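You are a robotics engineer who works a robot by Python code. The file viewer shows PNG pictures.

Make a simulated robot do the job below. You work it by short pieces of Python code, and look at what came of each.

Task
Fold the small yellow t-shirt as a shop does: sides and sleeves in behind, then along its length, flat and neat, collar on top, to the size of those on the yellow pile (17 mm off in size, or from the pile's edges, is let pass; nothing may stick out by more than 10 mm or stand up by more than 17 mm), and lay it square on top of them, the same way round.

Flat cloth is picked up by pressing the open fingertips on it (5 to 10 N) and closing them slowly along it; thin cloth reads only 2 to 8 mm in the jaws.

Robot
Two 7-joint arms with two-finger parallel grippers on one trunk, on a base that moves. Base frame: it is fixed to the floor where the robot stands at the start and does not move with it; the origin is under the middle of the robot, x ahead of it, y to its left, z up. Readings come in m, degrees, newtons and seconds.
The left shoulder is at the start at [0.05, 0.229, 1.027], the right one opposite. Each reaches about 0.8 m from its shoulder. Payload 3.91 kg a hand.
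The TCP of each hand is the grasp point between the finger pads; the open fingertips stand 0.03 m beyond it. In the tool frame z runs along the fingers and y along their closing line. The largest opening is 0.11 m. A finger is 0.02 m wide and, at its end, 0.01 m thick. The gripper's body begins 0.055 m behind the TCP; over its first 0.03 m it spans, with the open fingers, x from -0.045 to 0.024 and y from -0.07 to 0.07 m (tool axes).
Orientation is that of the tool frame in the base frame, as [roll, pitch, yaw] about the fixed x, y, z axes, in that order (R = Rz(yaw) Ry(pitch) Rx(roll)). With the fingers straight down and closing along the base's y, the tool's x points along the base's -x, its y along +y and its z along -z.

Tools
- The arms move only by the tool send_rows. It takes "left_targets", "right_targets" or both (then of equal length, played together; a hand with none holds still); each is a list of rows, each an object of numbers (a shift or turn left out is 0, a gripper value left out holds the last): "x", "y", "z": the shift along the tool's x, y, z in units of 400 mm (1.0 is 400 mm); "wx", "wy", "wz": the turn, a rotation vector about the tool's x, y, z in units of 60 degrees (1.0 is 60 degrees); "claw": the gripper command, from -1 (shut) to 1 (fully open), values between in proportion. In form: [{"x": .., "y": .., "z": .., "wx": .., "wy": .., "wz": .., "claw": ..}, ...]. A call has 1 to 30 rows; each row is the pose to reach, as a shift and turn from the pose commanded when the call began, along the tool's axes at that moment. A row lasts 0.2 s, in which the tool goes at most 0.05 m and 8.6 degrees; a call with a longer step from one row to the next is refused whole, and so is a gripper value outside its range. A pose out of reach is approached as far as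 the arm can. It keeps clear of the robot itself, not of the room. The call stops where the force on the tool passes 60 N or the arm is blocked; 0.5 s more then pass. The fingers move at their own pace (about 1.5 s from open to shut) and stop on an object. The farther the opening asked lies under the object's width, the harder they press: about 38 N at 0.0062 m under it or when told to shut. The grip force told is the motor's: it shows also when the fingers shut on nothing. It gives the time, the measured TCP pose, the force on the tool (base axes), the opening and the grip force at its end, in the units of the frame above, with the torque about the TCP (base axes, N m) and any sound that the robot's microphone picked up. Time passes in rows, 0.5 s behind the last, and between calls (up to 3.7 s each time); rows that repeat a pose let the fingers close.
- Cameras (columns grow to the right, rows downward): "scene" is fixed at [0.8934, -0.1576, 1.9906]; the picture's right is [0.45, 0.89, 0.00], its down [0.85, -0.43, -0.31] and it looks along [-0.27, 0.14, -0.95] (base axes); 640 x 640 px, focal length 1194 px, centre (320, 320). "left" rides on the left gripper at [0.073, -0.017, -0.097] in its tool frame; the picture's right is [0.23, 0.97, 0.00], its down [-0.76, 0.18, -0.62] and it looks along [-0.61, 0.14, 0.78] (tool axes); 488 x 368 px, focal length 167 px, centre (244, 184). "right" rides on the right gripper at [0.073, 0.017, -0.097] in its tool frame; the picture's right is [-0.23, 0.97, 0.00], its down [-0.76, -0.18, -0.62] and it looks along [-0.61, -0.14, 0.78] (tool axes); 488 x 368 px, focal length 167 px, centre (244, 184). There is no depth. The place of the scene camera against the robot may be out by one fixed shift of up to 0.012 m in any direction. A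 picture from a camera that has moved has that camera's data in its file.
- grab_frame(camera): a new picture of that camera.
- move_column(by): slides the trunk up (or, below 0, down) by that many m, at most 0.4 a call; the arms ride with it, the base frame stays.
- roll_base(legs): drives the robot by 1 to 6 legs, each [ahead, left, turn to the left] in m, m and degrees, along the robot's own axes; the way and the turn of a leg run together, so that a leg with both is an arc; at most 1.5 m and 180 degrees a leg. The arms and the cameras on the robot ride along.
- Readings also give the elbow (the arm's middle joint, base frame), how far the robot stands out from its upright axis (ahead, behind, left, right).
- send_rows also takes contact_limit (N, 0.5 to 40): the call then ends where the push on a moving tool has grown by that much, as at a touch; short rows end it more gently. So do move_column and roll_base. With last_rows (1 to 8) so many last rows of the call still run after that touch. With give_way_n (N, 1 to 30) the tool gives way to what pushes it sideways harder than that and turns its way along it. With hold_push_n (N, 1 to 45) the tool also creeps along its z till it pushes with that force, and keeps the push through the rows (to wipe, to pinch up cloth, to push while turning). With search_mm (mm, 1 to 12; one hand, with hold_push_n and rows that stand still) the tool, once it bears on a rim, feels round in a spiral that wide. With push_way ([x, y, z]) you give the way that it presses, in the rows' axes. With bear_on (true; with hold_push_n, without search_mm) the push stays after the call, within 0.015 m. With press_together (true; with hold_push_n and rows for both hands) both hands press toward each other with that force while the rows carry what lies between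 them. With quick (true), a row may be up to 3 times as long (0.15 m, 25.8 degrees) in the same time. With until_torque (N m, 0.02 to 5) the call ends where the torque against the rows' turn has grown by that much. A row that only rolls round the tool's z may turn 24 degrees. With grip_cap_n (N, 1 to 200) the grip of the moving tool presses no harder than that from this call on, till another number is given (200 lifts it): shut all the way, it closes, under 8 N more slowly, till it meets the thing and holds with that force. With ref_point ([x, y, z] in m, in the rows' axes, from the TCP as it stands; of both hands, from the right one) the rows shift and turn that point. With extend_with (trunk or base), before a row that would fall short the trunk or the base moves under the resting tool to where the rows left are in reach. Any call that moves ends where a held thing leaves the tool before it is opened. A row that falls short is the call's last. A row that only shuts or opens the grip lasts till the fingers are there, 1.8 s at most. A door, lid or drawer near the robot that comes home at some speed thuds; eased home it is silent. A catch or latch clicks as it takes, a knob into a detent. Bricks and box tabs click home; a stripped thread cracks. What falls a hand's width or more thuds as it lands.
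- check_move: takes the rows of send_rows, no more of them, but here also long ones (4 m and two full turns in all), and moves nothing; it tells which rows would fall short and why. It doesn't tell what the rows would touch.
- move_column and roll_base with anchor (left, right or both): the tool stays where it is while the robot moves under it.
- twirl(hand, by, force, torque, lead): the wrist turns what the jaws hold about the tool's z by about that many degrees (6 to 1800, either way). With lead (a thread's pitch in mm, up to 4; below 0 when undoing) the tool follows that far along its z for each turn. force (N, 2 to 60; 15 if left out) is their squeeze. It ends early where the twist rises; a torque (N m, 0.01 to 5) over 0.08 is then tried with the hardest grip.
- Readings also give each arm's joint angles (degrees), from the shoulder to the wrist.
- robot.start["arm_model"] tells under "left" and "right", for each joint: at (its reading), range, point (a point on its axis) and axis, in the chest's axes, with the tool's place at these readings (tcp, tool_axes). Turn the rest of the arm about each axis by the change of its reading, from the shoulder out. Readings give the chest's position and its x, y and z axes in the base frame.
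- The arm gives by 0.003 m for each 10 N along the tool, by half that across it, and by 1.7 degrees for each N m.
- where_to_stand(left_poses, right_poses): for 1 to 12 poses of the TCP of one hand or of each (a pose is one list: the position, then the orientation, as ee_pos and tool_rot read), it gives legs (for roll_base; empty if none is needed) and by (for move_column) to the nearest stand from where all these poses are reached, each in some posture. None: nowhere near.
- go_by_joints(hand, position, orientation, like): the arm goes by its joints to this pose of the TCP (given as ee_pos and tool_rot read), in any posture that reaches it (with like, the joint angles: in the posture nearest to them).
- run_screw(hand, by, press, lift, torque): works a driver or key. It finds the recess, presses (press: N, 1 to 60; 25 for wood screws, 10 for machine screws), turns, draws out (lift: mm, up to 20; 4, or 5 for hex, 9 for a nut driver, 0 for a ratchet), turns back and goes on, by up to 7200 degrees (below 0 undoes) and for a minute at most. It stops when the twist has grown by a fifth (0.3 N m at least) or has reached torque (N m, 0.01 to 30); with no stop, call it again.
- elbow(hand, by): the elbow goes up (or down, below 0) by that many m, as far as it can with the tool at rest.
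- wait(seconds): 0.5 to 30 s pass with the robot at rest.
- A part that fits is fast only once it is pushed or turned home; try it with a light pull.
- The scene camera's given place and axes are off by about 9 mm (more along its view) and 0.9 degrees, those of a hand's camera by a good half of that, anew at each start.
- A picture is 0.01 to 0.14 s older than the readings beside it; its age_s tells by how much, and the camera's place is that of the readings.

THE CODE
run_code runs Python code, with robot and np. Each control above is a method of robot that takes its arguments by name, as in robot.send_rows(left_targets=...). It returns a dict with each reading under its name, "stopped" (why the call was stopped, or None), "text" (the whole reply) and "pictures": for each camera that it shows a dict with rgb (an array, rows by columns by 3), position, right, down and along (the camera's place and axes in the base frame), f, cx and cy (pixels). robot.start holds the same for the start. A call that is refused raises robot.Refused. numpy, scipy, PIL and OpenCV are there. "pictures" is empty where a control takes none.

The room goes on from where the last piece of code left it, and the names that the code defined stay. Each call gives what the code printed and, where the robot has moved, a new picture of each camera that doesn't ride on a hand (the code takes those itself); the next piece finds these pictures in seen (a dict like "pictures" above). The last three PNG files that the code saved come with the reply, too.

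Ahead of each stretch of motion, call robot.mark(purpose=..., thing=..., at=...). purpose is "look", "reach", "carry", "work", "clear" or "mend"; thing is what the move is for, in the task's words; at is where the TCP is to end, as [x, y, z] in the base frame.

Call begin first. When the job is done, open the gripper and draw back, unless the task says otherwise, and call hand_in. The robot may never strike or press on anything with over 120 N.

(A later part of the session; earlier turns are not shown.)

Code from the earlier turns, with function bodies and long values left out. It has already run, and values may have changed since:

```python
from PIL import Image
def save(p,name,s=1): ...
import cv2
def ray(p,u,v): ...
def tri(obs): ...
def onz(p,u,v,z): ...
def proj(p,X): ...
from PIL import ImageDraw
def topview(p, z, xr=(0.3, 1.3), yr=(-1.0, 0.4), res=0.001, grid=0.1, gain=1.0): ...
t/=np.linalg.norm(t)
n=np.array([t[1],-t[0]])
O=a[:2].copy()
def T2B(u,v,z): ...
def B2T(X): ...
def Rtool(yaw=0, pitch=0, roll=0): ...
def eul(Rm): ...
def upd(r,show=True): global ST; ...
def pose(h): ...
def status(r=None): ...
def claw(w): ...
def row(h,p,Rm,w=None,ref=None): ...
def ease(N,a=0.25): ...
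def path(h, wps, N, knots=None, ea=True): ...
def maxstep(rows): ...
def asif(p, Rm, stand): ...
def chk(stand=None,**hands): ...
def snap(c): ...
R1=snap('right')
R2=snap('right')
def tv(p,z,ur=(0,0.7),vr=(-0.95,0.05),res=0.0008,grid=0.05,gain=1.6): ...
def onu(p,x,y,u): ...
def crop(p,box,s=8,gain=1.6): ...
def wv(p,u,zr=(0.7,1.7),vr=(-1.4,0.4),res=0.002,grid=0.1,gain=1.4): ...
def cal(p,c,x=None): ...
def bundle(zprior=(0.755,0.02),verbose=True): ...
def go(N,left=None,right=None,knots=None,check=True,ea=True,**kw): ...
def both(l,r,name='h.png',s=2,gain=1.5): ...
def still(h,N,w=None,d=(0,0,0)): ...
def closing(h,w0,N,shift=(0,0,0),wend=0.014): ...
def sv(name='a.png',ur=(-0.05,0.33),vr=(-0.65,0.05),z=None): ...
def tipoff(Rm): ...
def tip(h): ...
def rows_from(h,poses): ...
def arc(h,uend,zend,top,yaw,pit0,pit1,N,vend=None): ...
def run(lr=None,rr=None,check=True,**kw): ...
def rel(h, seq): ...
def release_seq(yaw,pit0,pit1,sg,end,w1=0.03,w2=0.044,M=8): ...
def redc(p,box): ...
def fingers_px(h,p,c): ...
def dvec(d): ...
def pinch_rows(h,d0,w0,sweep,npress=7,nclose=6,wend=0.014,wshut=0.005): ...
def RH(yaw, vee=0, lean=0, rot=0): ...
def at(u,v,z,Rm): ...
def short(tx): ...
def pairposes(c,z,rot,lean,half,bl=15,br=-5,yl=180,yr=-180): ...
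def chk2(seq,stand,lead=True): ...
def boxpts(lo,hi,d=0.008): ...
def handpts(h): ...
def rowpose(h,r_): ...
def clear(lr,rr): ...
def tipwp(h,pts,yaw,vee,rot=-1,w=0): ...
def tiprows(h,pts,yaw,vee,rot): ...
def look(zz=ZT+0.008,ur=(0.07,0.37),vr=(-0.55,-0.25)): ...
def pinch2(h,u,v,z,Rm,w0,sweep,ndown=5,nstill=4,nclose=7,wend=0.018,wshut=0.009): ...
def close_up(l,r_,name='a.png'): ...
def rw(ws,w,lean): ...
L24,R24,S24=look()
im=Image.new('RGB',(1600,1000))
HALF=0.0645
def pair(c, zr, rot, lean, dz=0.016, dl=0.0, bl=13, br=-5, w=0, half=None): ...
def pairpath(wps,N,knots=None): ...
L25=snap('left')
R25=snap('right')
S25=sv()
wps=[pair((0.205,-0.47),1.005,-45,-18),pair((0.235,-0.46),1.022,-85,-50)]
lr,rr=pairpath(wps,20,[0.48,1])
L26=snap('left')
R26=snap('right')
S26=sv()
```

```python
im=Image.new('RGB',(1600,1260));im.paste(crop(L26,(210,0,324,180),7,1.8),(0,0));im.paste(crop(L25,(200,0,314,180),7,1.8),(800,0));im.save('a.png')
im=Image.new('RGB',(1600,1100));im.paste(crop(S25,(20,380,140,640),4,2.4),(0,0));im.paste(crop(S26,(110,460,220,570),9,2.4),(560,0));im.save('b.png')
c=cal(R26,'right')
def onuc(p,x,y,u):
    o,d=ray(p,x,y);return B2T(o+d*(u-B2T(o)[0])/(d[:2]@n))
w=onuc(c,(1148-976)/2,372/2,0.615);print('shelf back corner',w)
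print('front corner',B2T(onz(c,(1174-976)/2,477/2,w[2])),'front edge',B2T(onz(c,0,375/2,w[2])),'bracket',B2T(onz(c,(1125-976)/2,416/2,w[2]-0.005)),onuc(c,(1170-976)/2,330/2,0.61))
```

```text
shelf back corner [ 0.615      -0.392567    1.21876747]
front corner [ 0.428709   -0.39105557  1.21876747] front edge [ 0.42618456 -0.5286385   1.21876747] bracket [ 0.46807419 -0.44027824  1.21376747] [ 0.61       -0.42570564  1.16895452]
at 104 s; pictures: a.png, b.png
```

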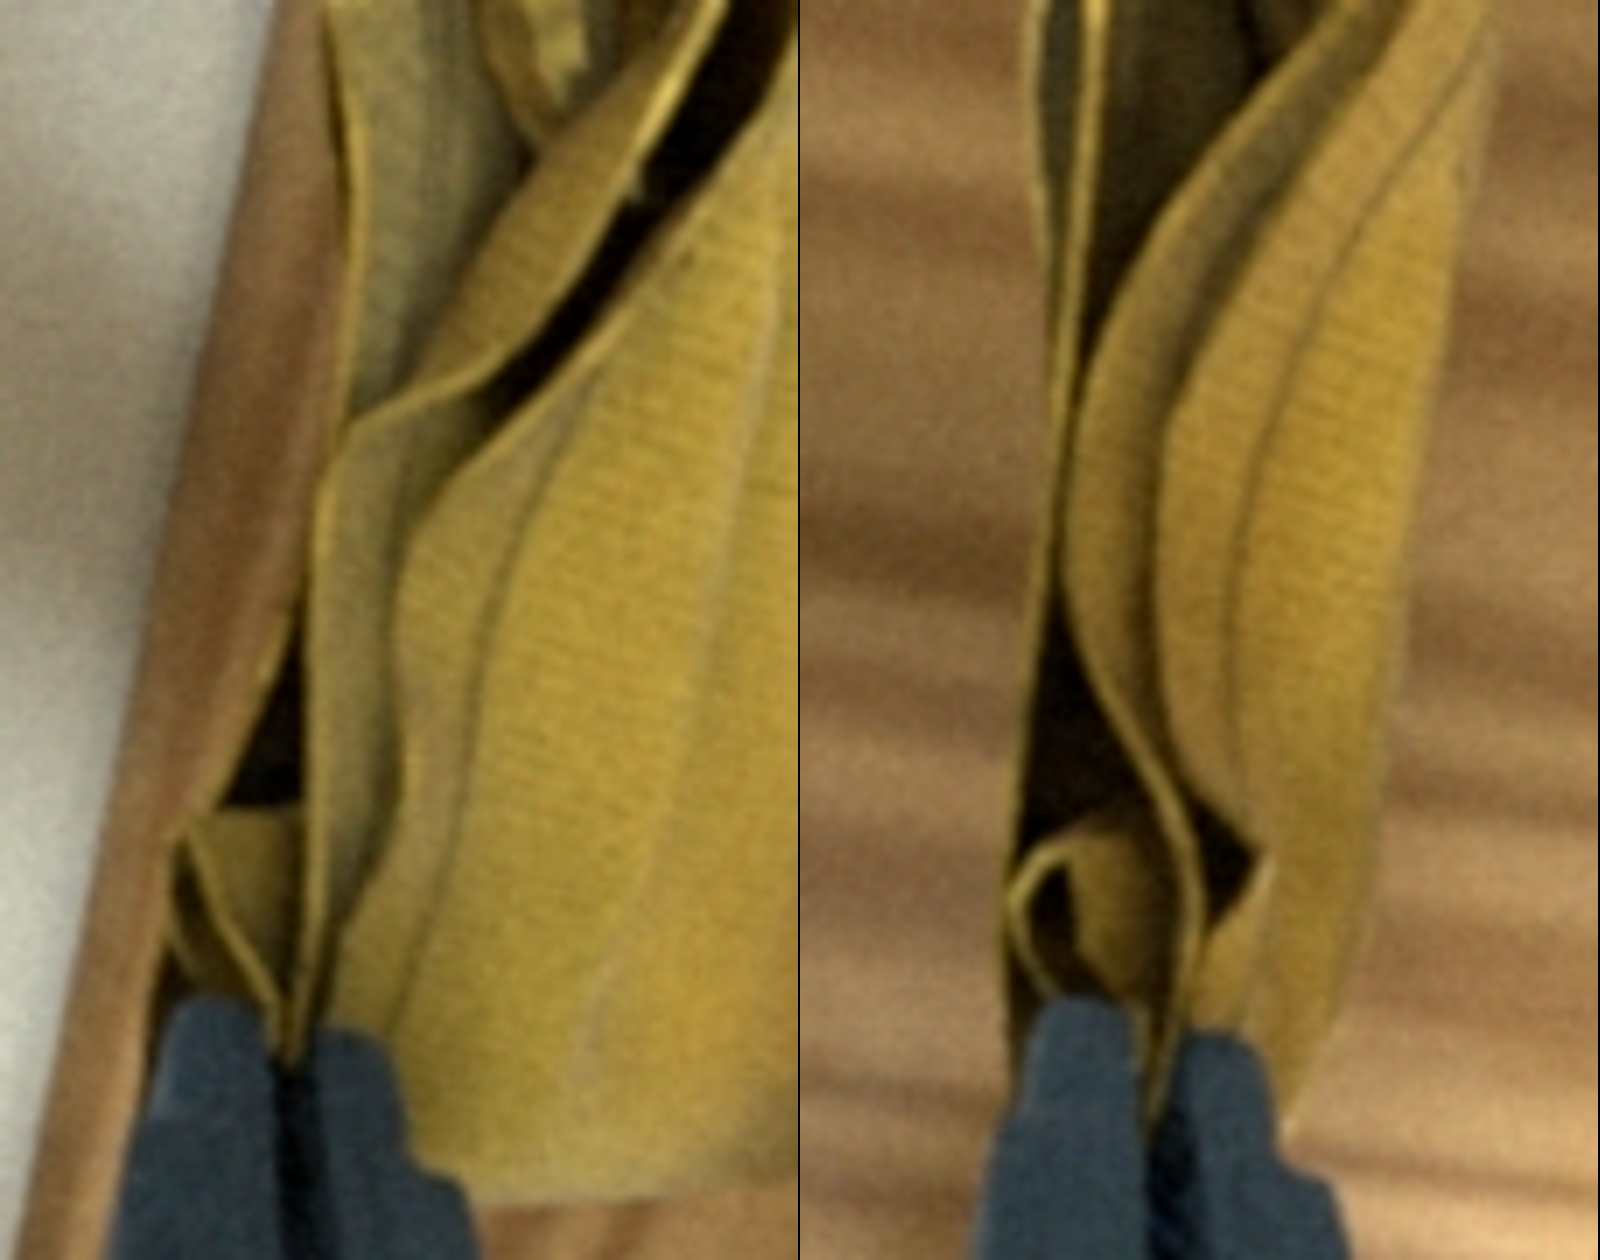

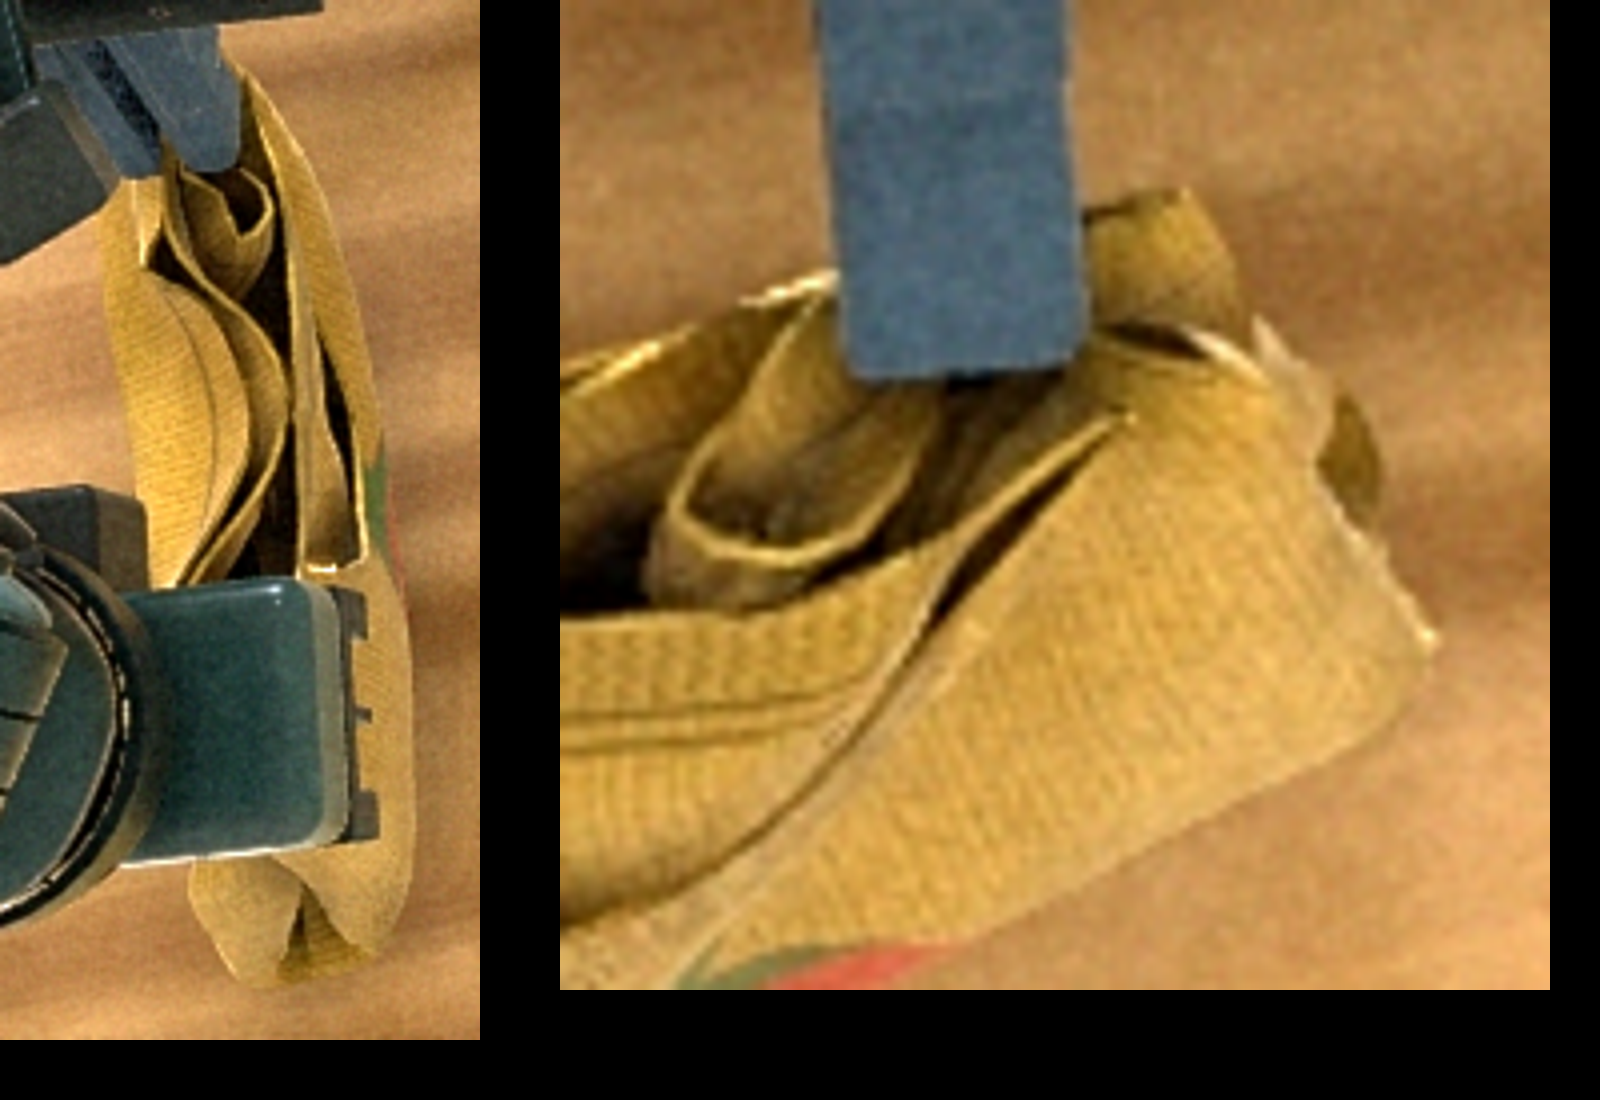

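```python
cS,cL,cR=cal(S26,'scene'),cal(L26,'left'),cal(R26,'right')
def epi(src,px,dsts,zs):
    out=[]
    for z in zs:
        X=onz(src,*px,z);out.append((round(z,3),B2T(X).round(3)[:2].tolist(),[proj(d,X)[0].round(0).tolist() for d in dsts]))
    return out
for nm,px,zs in [('neckL',(173.3,506.1),np.arange(1.0,1.081,0.01)),('cornerL',(189,503),np.arange(1.0,1.07,0.01)),('neckR',(39.5,533.5),np.arange(1.0,1.071,0.01)),('botL',(207,531),np.arange(0.8,0.9,0.015)),('fingerL',(155,501),[1.04,1.045,1.05])]:
    print(nm)
    for o in epi(cS,px,[cL,cR],zs):print('  ',o)
for nm,ob in dict(botR=[(cL,385,21),(cR,343.5,63)],botL=[(cL,340,168),(cR,341,176)]).items():
    X,e=tri(ob);print(nm,B2T(X).round(3),e,proj(cS,X)[0].round(0))
crop(R26,(200,40,370,230),7,1.5).save('a.png');crop(L26,(210,0,410,200),6,1.7).save('b.png')
```

```text
neckL
   (np.float64(1.0), [0.237, -0.389], [[271.0, 158.0], [269.0, 222.0]])
   (np.float64(1.01), [0.239, -0.388], [[263.0, 159.0], [263.0, 226.0]])
   (np.float64(1.02), [0.241, -0.387], [[255.0, 159.0], [258.0, 230.0]])
   (np.float64(1.03), [0.243, -0.386], [[247.0, 160.0], [252.0, 234.0]])
   (np.float64(1.04), [0.244, -0.385], [[238.0, 160.0], [247.0, 238.0]])
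   (np.float64(1.05), [0.246, -0.384], [[228.0, 161.0], [241.0, 242.0]])
   (np.float64(1.06), [0.248, -0.383], [[217.0, 162.0], [235.0, 246.0]])
   (np.float64(1.07), [0.25, -0.383], [[206.0, 162.0], [229.0, 251.0]])
   (np.float64(1.08), [0.252, -0.382], [[194.0, 163.0], [223.0, 255.0]])
cornerL
   (np.float64(1.0), [0.237, -0.376], [[266.0, 169.0], [269.0, 226.0]])
   (np.float64(1.01), [0.239, -0.375], [[259.0, 170.0], [264.0, 230.0]])
   (np.float64(1.02), [0.241, -0.374], [[251.0, 171.0], [259.0, 234.0]])
   (np.float64(1.03), [0.243, -0.373], [[243.0, 171.0], [253.0, 238.0]])
   (np.float64(1.04), [0.245, -0.373], [[234.0, 172.0], [248.0, 242.0]])
   (np.float64(1.05), [0.247, -0.372], [[225.0, 173.0], [242.0, 245.0]])
   (np.float64(1.06), [0.249, -0.371], [[214.0, 174.0], [237.0, 249.0]])
   (np.float64(1.07), [0.251, -0.37], [[204.0, 175.0], [231.0, 254.0]])
neckR
   (np.float64(1.0), [0.235, -0.5], [[324.0, 23.0], [264.0, 171.0]])
   (np.float64(1.01), [0.237, -0.498], [[314.0, 19.0], [256.0, 177.0]])
   (np.float64(1.02), [0.239, -0.496], [[304.0, 16.0], [248.0, 183.0]])
   (np.float64(1.03), [0.241, -0.494], [[294.0, 12.0], [240.0, 189.0]])
   (np.float64(1.04), [0.242, -0.492], [[282.0, 7.0], [232.0, 195.0]])
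   (np.float64(1.05), [0.244, -0.49], [[269.0, 2.0], [223.0, 201.0]])
   (np.float64(1.06), [0.246, -0.488], [[254.0, -3.0], [215.0, 207.0]])
   (np.float64(1.07), [0.248, -0.486], [[239.0, -9.0], [207.0, 214.0]])
botL
   (np.float64(0.8), [0.23, -0.378], [[335.0, 160.0], [340.0, 160.0]])
   (np.float64(0.815), [0.233, -0.377], [[331.0, 160.0], [334.0, 164.0]])
   (np.float64(0.83), [0.235, -0.376], [[326.0, 161.0], [329.0, 168.0]])
   (np.float64(0.845), [0.238, -0.375], [[321.0, 161.0], [323.0, 172.0]])
   (np.float64(0.86), [0.24, -0.374], [[316.0, 161.0], [317.0, 176.0]])
   (np.float64(0.875), [0.243, -0.373], [[311.0, 162.0], [312.0, 181.0]])
   (np.float64(0.89), [0.245, -0.372], [[305.0, 162.0], [306.0, 185.0]])
fingerL
   (1.04, [0.237, -0.399], [[247.0, 150.0], [249.0, 238.0]])
   (1.045, [0.238, -0.398], [[242.0, 150.0], [246.0, 240.0]])
   (1.05, [0.239, -0.398], [[236.0, 150.0], [243.0, 242.0]])
botR [ 0.241 -0.556  0.861] [0.0023, 0.0023] [ 14. 575.]
botL [ 0.208 -0.376  0.836] [0.0002, 0.0002] [201. 502.]
at 104 s; pictures: a.png, b.png
```

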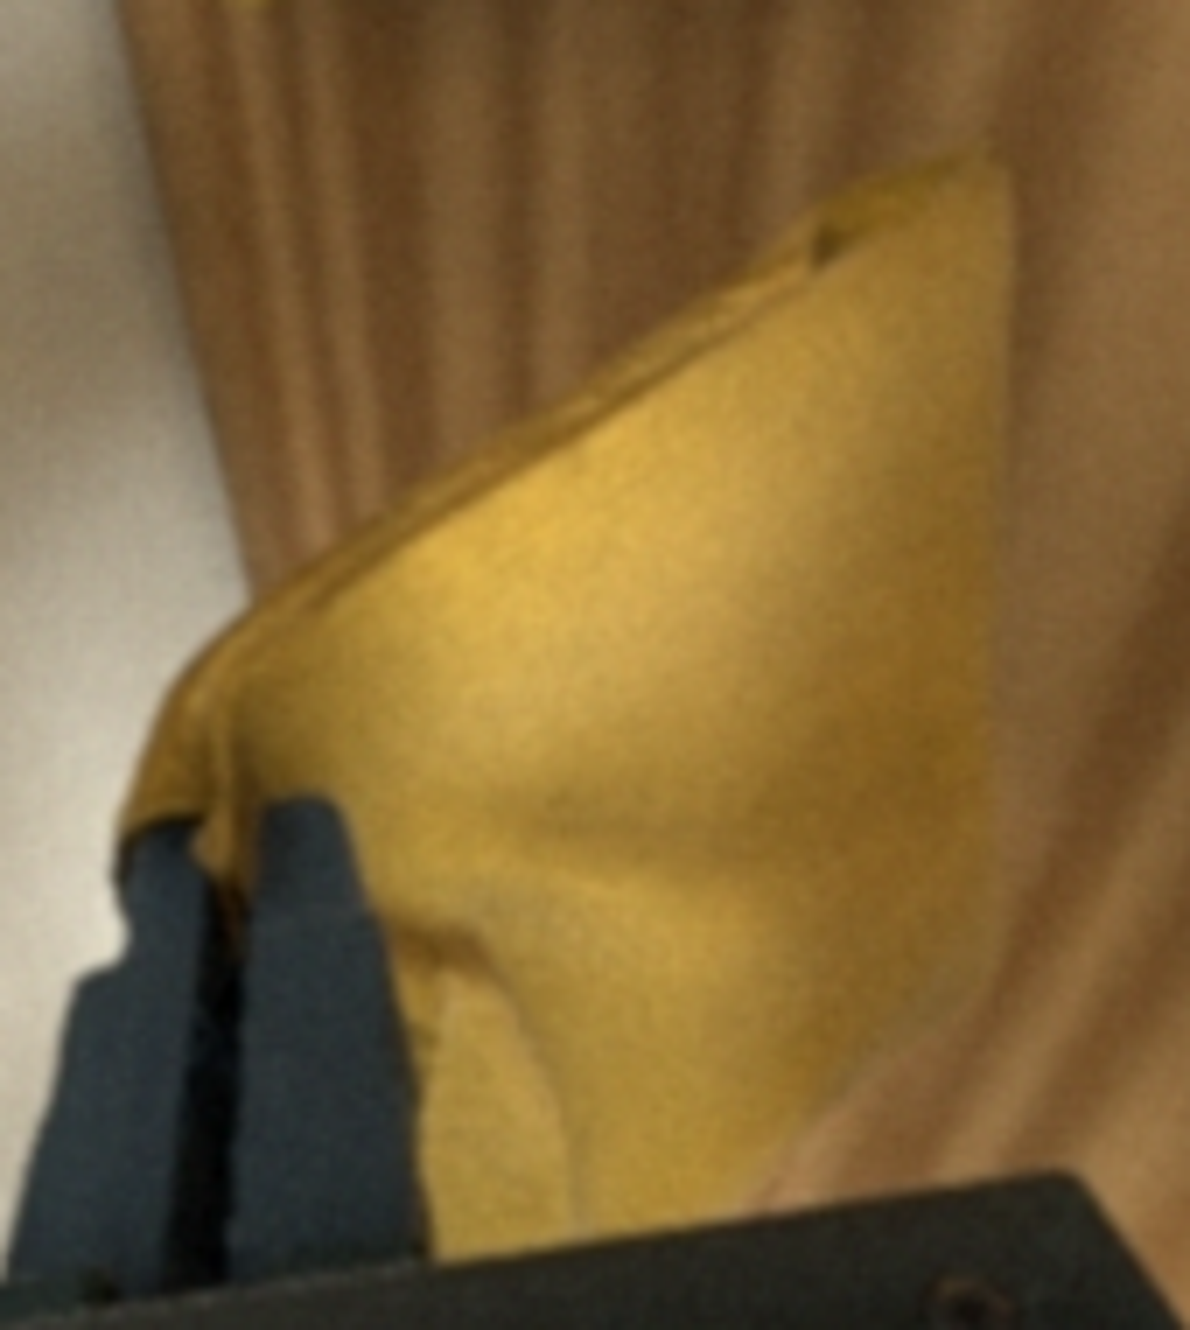

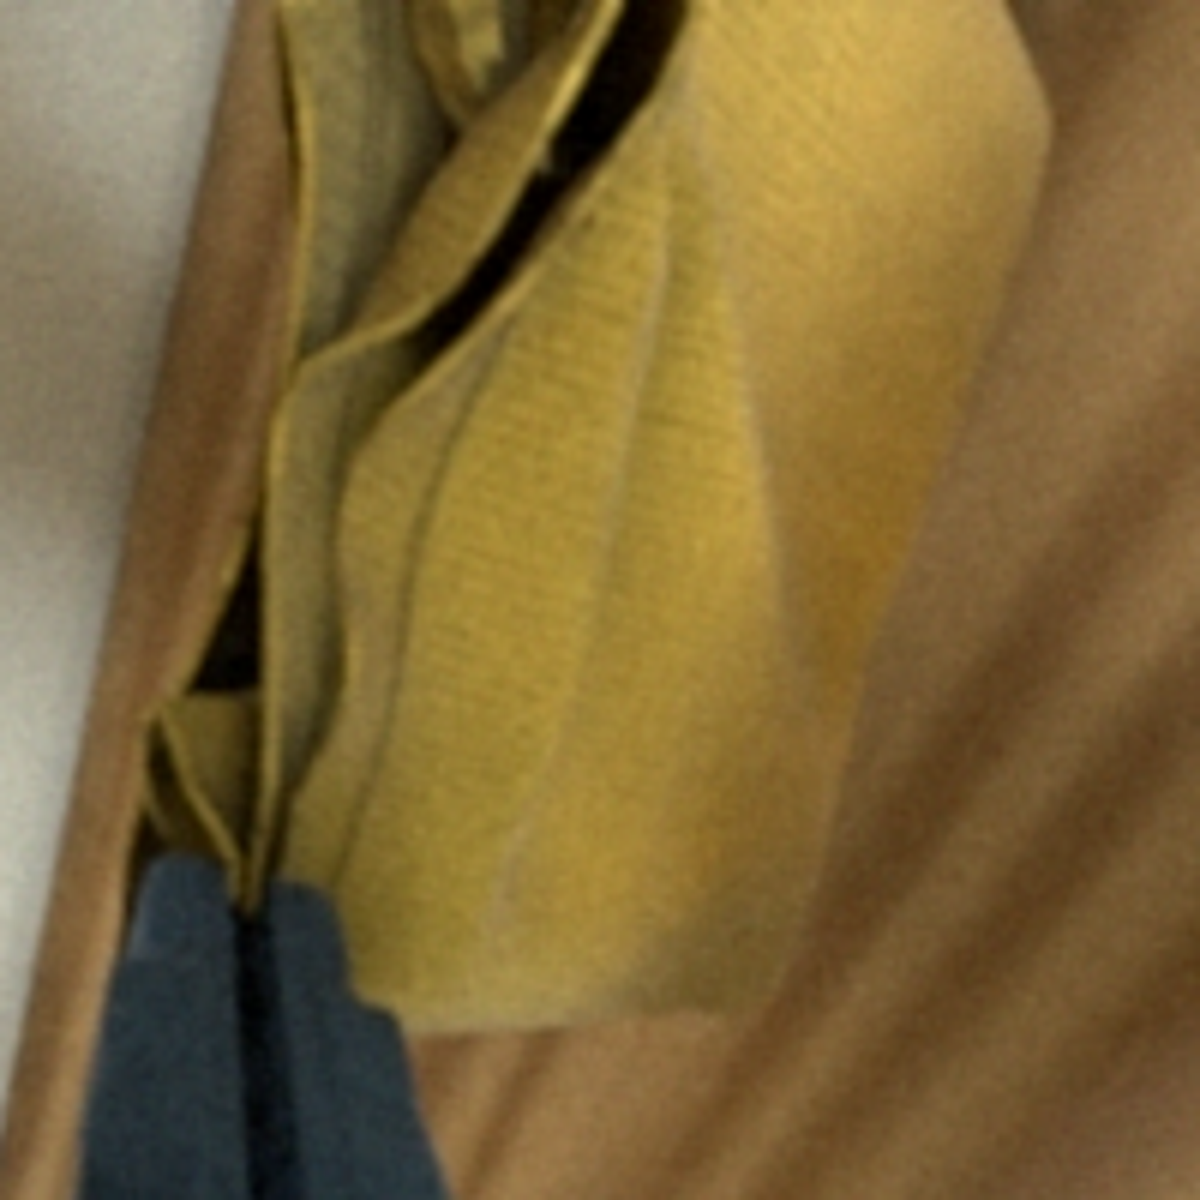

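```python
def hang(p,u0,vc,rot=5,zr=(0.78,1.1),half=0.16,res=0.0005,gain=1.6):
    zs=np.arange(zr[1],zr[0],-res);vs=np.arange(vc+half,vc-half,-res)
    Z,V=np.meshgrid(zs,vs,indexing='ij');U=u0-(V-vc)*np.tan(np.radians(rot))
    X=np.stack([O[0]+U*n[0]+V*t[0],O[1]+U*n[1]+V*t[1],Z],-1)
    uv,w=proj(p,X);uv[w<=0.01]=-10
    im=cv2.remap(np.asarray(p['rgb']).astype('uint8'),uv[...,0].astype('float32')-0.5,uv[...,1].astype('float32')-0.5,cv2.INTER_CUBIC)
    im=Image.fromarray(np.clip(im*gain,0,255).astype('uint8'));d=ImageDraw.Draw(im,'RGBA')
    for x in np.arange(zr[0],zr[1],0.02):
        r=(zr[1]-x)/res; d.line([(0,r),(im.width,r)],fill=(0,255,255,50)); d.text((2,r),f'{x:.2f}',fill=(255,255,255,255))
    for y in np.arange(np.round(vc-half,2),vc+half,0.02):
        c=(vc+half-y)/res; d.line([(c,0),(c,im.height)],fill=(0,255,255,50)); d.text((c+2,2),f'{y:.2f}',fill=(255,255,255,255))
    return im
im=Image.new('RGB',(1920,640))
im.paste(hang(cL,0.228,-0.46),(0,0));im.paste(hang(cR,0.228,-0.46),(640,0));im.paste(hang(cS,0.25,-0.46,gain=2.0),(1280,0));im.save('a.png')
```

```text
at 104 s; pictures: a.png
```

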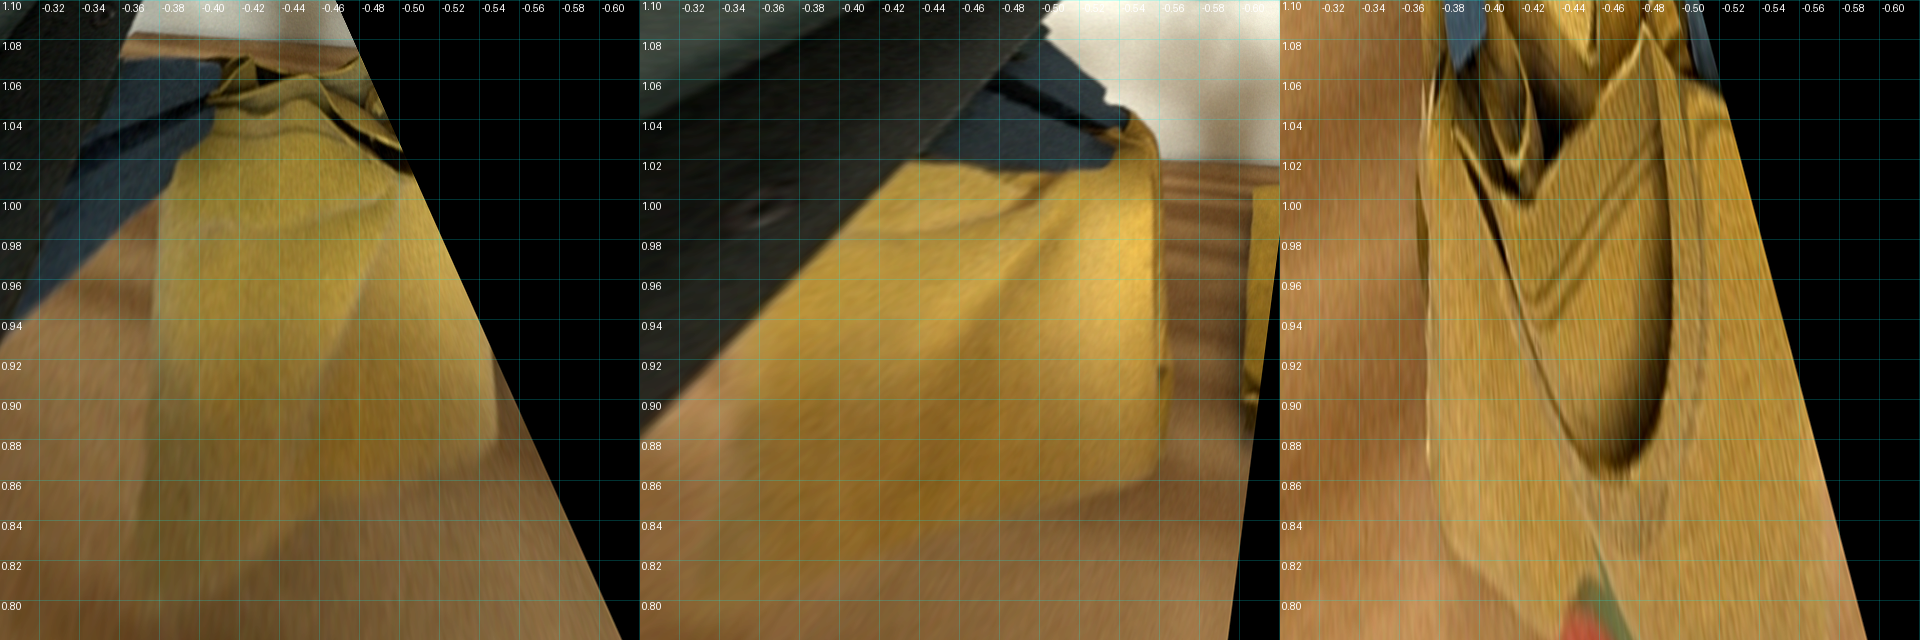

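```python
c1,c2=cal(R1,'right'),cal(R2,'right')
for nm,ob in dict(base=[(c1,121/2,449/2),(c2,287/3,647/3)],cap=[(c1,69/2,544/2),(c2,223/3,790/3)],cabcorner=[(c1,53/2,442/2),(c2,197/3,657/3)],cab2=[(c1,230/2,358/2),(c2,367/3,440/3)]).items():
    X,e=tri(ob);print(nm,B2T(X).round(3),e)
PC=np.array([0.390,-0.670]);PA=np.radians(5);ax=np.array([np.cos(PA),np.sin(PA)]);lat=np.array([-ax[1],ax[0]])
def pp(s,l=0.003): return PC+s*ax+l*lat
lay=[pair(pp(-0.04),1.03,-85,-50,dz=0.02),pair(pp(0.125),1.022,-85,-52,dz=0.02),pair(pp(0.11),0.985,-85,-52,dz=0.018),pair(pp(0.03),0.915,-85,-48,dz=0.011,dl=-0.009),pair(pp(-0.035),0.845,-85,-45,dz=0.004,dl=-0.014),pair(pp(-0.065),0.830,-85,-45,dz=0.003,dl=-0.014)]
for w in lay: print(B2T(w[0][0]+tipoff(w[0][1])).round(3),B2T(w[1][0]+tipoff(w[1][1])).round(3))
for sv_ in(-0.58,-0.604,-0.63):
    print(sv_,chk2([(w[0][:2],w[1][:2]) for w in lay],(-0.207,sv_,0),lead=False))
```

```text
base [ 0.185 -1.373  0.781] [0.0033, 0.0033]
cap [ 0.187 -1.368  0.963] [0.0031, 0.0031]
cabcorner [ 0.116 -1.513  0.76 ] [0.0046, 0.0046]
cab2 [ 0.112 -0.919  0.767] [0.0004, 0.0004]
[ 0.344 -0.606  1.05 ] [ 0.356 -0.735  1.03 ]
[ 0.509 -0.592  1.042] [ 0.52  -0.72   1.022]
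[ 0.494 -0.593  1.003] [ 0.505 -0.722  0.985]
[ 0.41  -0.601  0.926] [ 0.43  -0.728  0.915]
[ 0.342 -0.606  0.849] [ 0.367 -0.734  0.845]
[ 0.312 -0.609  0.833] [ 0.338 -0.736  0.83 ]
-0.58 every row is in reach
-0.604 every row is in reach
-0.63 every row is in reach
at 104 s; pictures: scene
```

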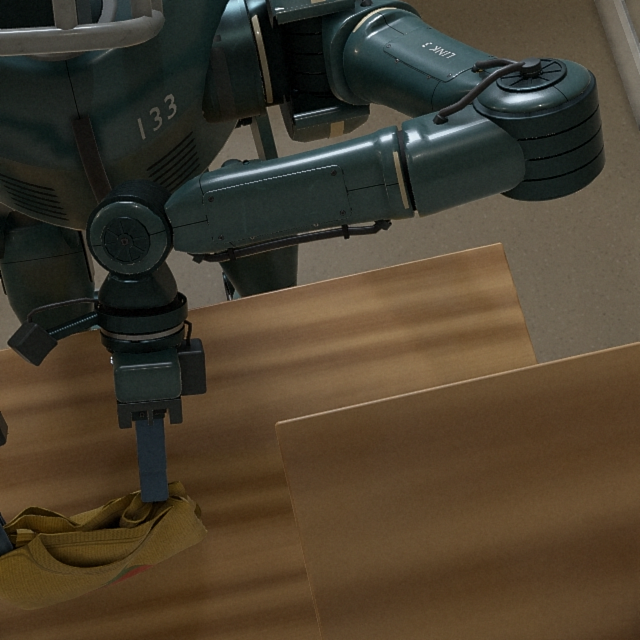

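```python
robot.mark(purpose='carry',thing='folded small yellow t-shirt to the yellow pile',at=list(lay[1][0][0]))
r=upd(robot.roll_base(legs=[[0,-0.208,0]]))
L27=snap('left');R27=snap('right')
wps=[pair(pp(-0.04),1.032,-85,-50,dz=0.022),pair(pp(0.122),1.026,-85,-53,dz=0.022)]
lr,rr=pairpath(wps,14,[0.42,1]);print(clear(lr,rr))
r=run(lr,rr)
print(tip('left'),tip('right'))
L28=snap('left');R28=snap('right');both(L27,R27,'a.png');both(L28,R28)
```

```text
t 106.2 stopped None
left uvz [ 0.2067 -0.6025  1.0573] z [ 0.76 -0.17 -0.62] x [-0.1  -0.98  0.14] F [ 0.6  2.2 -0.4] w 0.0038 g 35.0 q [130.5, 23.2, -95.7, 123.4, -105.0, 77.9, 14.2] elb [ 0.07 -0.27  1.22]
right uvz [ 0.2178 -0.7401  1.0416] z [ 0.75  0.15 -0.64] x [ 0.15 -0.99 -0.05] F [ 0.3 -0.5 -0.5] w 0.0043 g 38.0 q [130.7, 50.6, -101.0, 134.3, -105.7, 72.6, 171.8] elb [ 0.01 -1.06  1.16]
base [-0.202 -0.609] -0.1 chest [0.204, -0.2959, 1.0295]
hands apart 0.021, top under shelf 1.226
[(0.0243, 0.45), (0.0243, 0.45)]
t 109.6 stopped None
left uvz [ 0.4811 -0.588   1.0648] z [ 0.79 -0.15 -0.59] x [-0.09 -0.99  0.13] F [ 0.5  2.1 -0.5] w 0.0038 g 35.0 q [113.1, 11.6, -101.0, 64.8, -107.2, 55.6, -27.8] elb [ 0.13 -0.33  1.15]
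right uvz [ 0.493  -0.7261  1.0434] z [ 0.78  0.16 -0.6 ] x [ 0.16 -0.99 -0.06] F [-0.1 -0.4 -0.3] w 0.0042 g 37.6 q [111.4, 25.3, -102.3, 71.0, -104.5, 50.6, 137.7] elb [ 0.12 -0.95  1.13]
base [-0.202 -0.609] -0.1 chest [0.2039, -0.2964, 1.0298]
[ 0.50490616 -0.5926279   1.04715796] [ 0.51650254 -0.72127597  1.0253737 ]
at 110 s; pictures: scene, a.png, h.png
```

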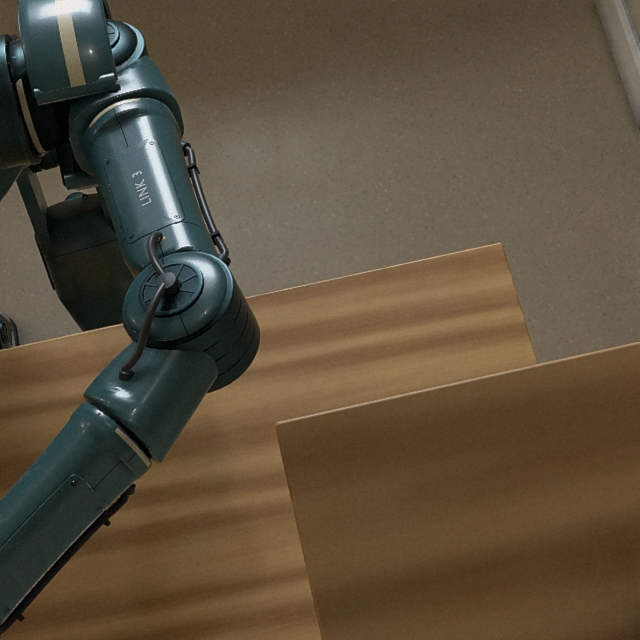

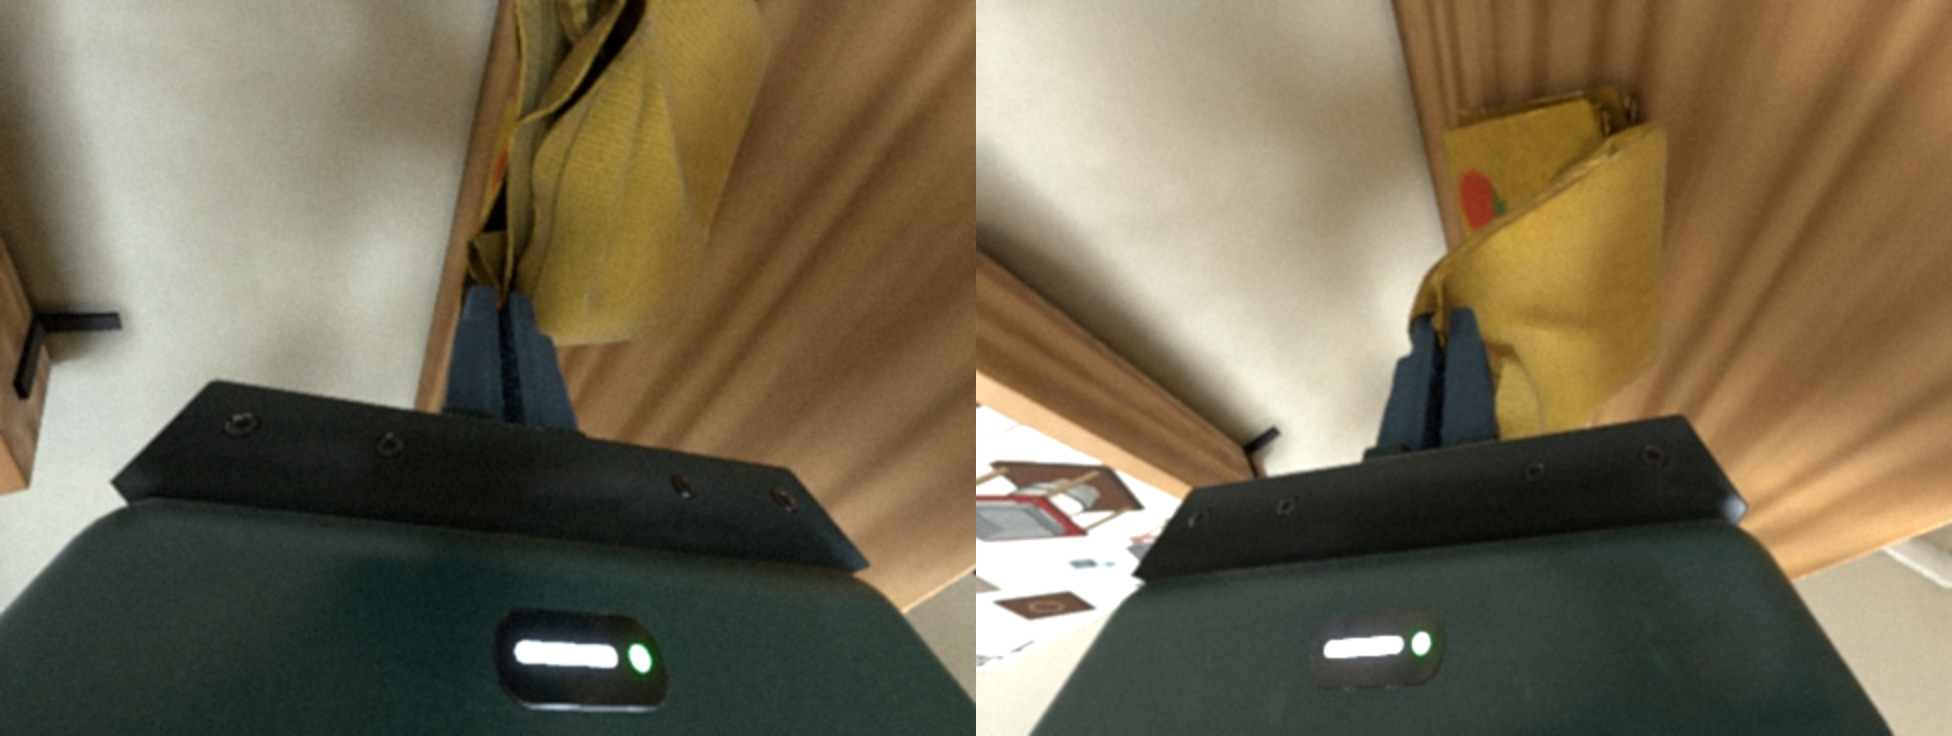

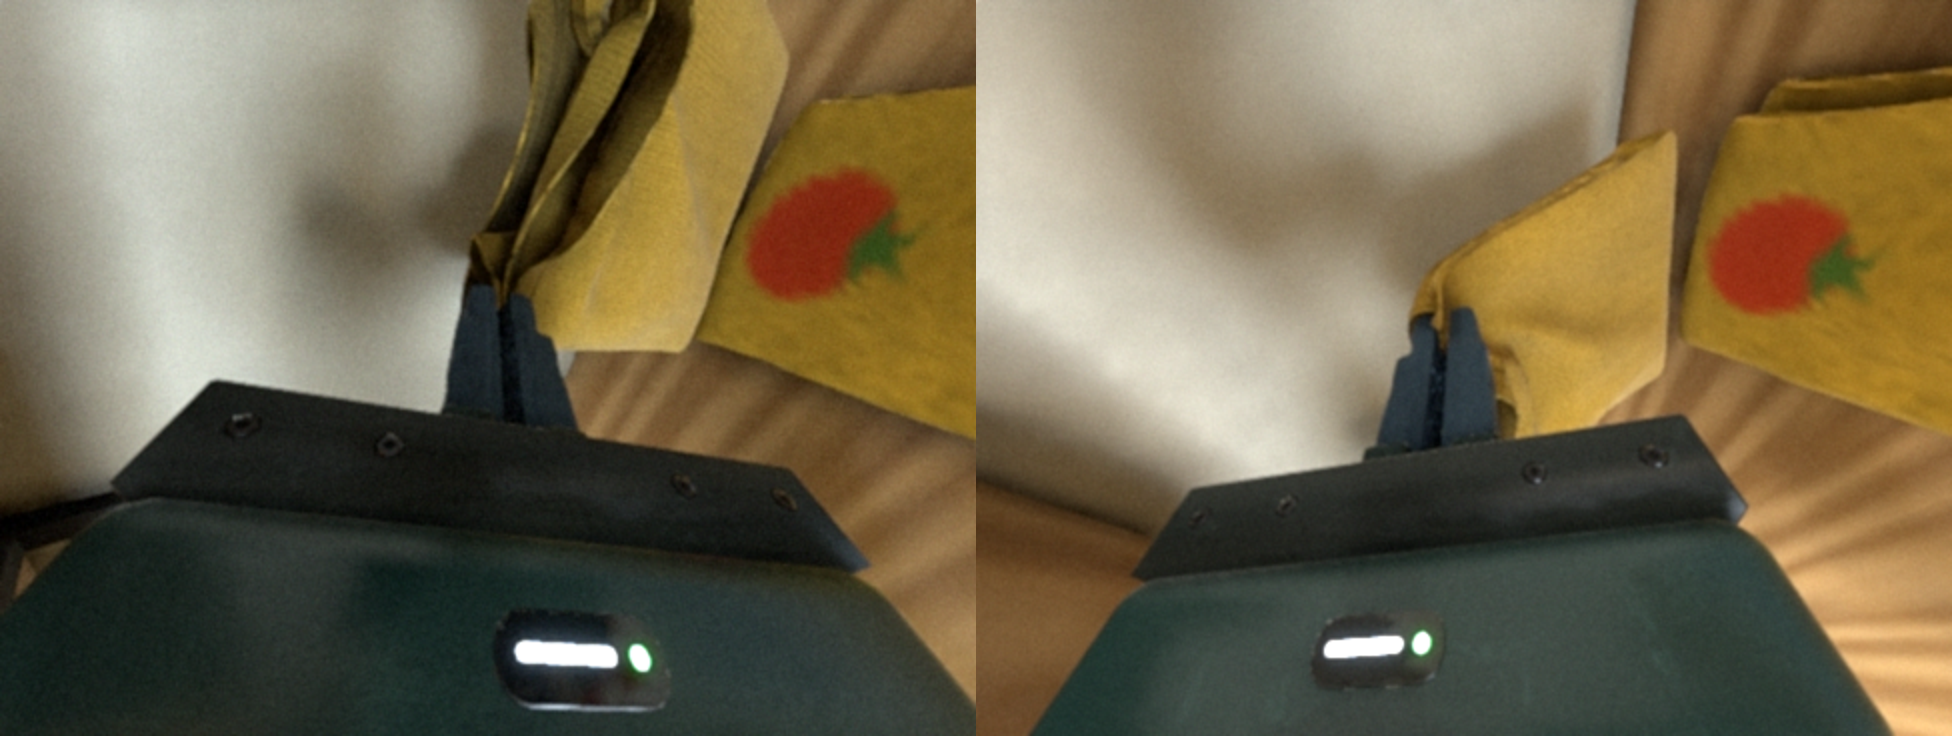

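```python
cL,cR=cal(L28,'left'),cal(R28,'right')
for nm,ob in dict(botL=[(cL,682/2,352/2),(cR,(1663-976)/2,366/2)],botR=[(cL,789/2,60/2),(cR,(1674-976)/2,130/2)],pileFL=[(cL,696/2,341/2),(cR,(1684-976)/2,338/2)],pileFR=[(cL,819/2,100/2),(cR,(1738-976)/2,117/2)],stemtip=[(cL,902/2,279/2),(cR,(1866-976)/2,298/2)],tom=[(cL,820/2,235/2),(cR,(1777-976)/2,253/2)]).items():
    X,e=tri(ob);print(nm,B2T(X).round(3),e)
def outline(im,ur,vr,res,pts,col=(255,0,255,160)):
    d=ImageDraw.Draw(im,'RGBA');q=[((vr[1]-v)/res,(ur[1]-u)/res) for u,v in pts];d.line(q+[q[0]],fill=col,width=1);return im
PILE=[(0.292,-0.589),(0.485,-0.574),(0.497,-0.750),(0.316,-0.769),(0.284,-0.731),(0.292,-0.685),(0.278,-0.634)]
def pv(ps,z,name='a.png',ur=(0.22,0.58),vr=(-0.84,-0.50),res=0.0004,gain=1.6):
    W=int(round((vr[1]-vr[0])/res));im=Image.new('RGB',(W*len(ps),int(round((ur[1]-ur[0])/res))))
    for i,p in enumerate(ps): im.paste(outline(tv(p,z,ur=ur,vr=vr,res=res,grid=0.02,gain=gain),ur,vr,res,PILE),(W*i,0))
    im.save(name)
pv([cL,cR],0.812)
```

```text
botL [ 0.484 -0.562  0.844] [0.0003, 0.0003]
botR [ 0.518 -0.748  0.859] [0.0003, 0.0003]
pileFL [ 0.488 -0.567  0.805] [0.0005, 0.0005]
pileFR [ 0.503 -0.743  0.816] [0.0005, 0.0005]
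stemtip [ 0.405 -0.657  0.812] [0.001, 0.001]
tom [ 0.456 -0.669  0.811] [0.001, 0.001]
at 110 s; pictures: a.png
```

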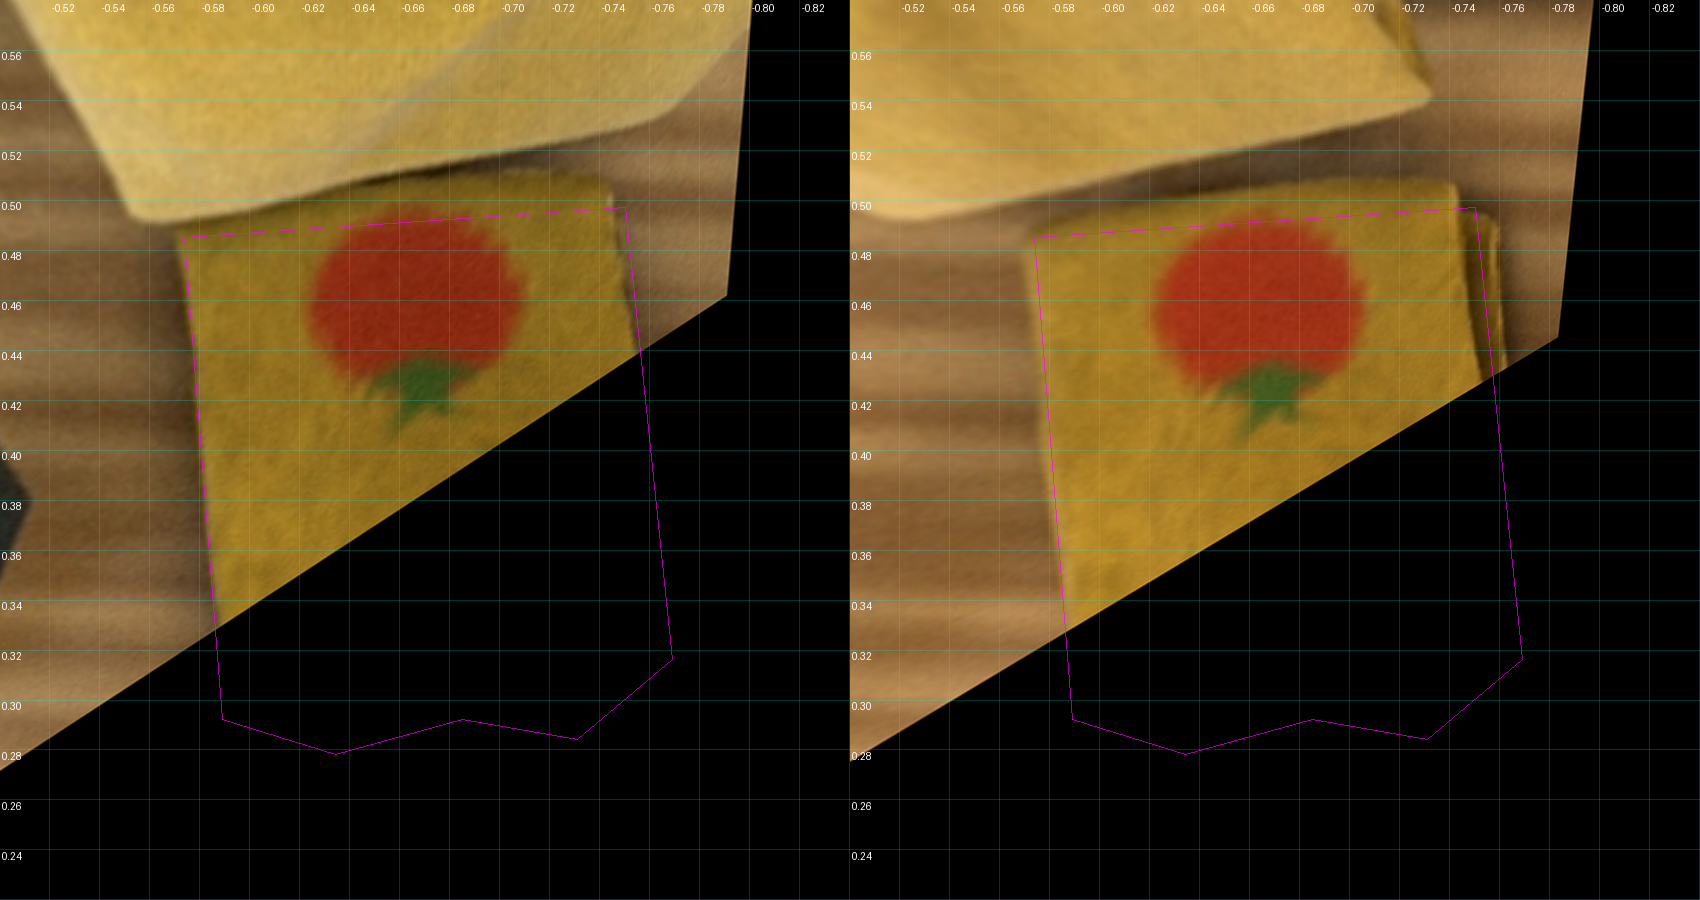

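```python
PC=np.array([0.394,-0.668])
PILE=[(0.292,-0.588),(0.490,-0.570),(0.507,-0.66),(0.507,-0.744),(0.316,-0.768),(0.284,-0.731),(0.292,-0.685),(0.278,-0.634)]
wps=[pair(pp(0.112,0.002),0.985,-85,-53,dz=0.022),pair(pp(0.07,0.002),0.945,-85,-51,dz=0.018,dl=-0.006),pair(pp(0.015,0.002),0.895,-85,-48,dz=0.011,dl=-0.012),pair(pp(-0.048,0.002),0.842,-85,-45,dz=0.004,dl=-0.016)]
lr,rr=pairpath(wps,22);print(clear(lr,rr))
robot.mark(purpose='carry',thing='folded small yellow t-shirt onto the yellow pile',at=list(wps[-1][0][0]))
r=run(lr,rr)
print(tip('left'),tip('right'))
L29=snap('left');R29=snap('right');both(L29,R29);pv([cal(L29,'left'),cal(R29,'right')],0.825)
```

```text
hands apart 0.018, top under shelf 1.221
[(0.0164, 0.56), (0.0148, 0.58)]
t 115.2 stopped None
left uvz [ 0.3119 -0.602   0.867 ] z [ 0.71 -0.16 -0.69] x [-0.07 -0.98  0.16] F [1.1 1.9 0.3] w 0.0038 g 34.8 q [103.7, 20.2, -110.3, 109.7, -132.7, 65.2, 15.4] elb [ 0.14 -0.29  1.09]
right uvz [ 0.3396 -0.7373  0.8628] z [ 0.7   0.15 -0.7 ] x [ 0.15 -0.99 -0.06] F [ 0.6 -0.2 -0.3] w 0.0043 g 38.2 q [91.5, 44.0, -97.8, 113.4, -134.4, 62.4, 165.5] elb [ 0.08 -1.04  1.03]
base [-0.202 -0.609] -0.1 chest [0.2038, -0.2964, 1.0277]
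[ 0.33311735 -0.60689967  0.84638538] [ 0.36058534 -0.73289759  0.84180973]
at 115 s; pictures: scene, h.png, a.png
```

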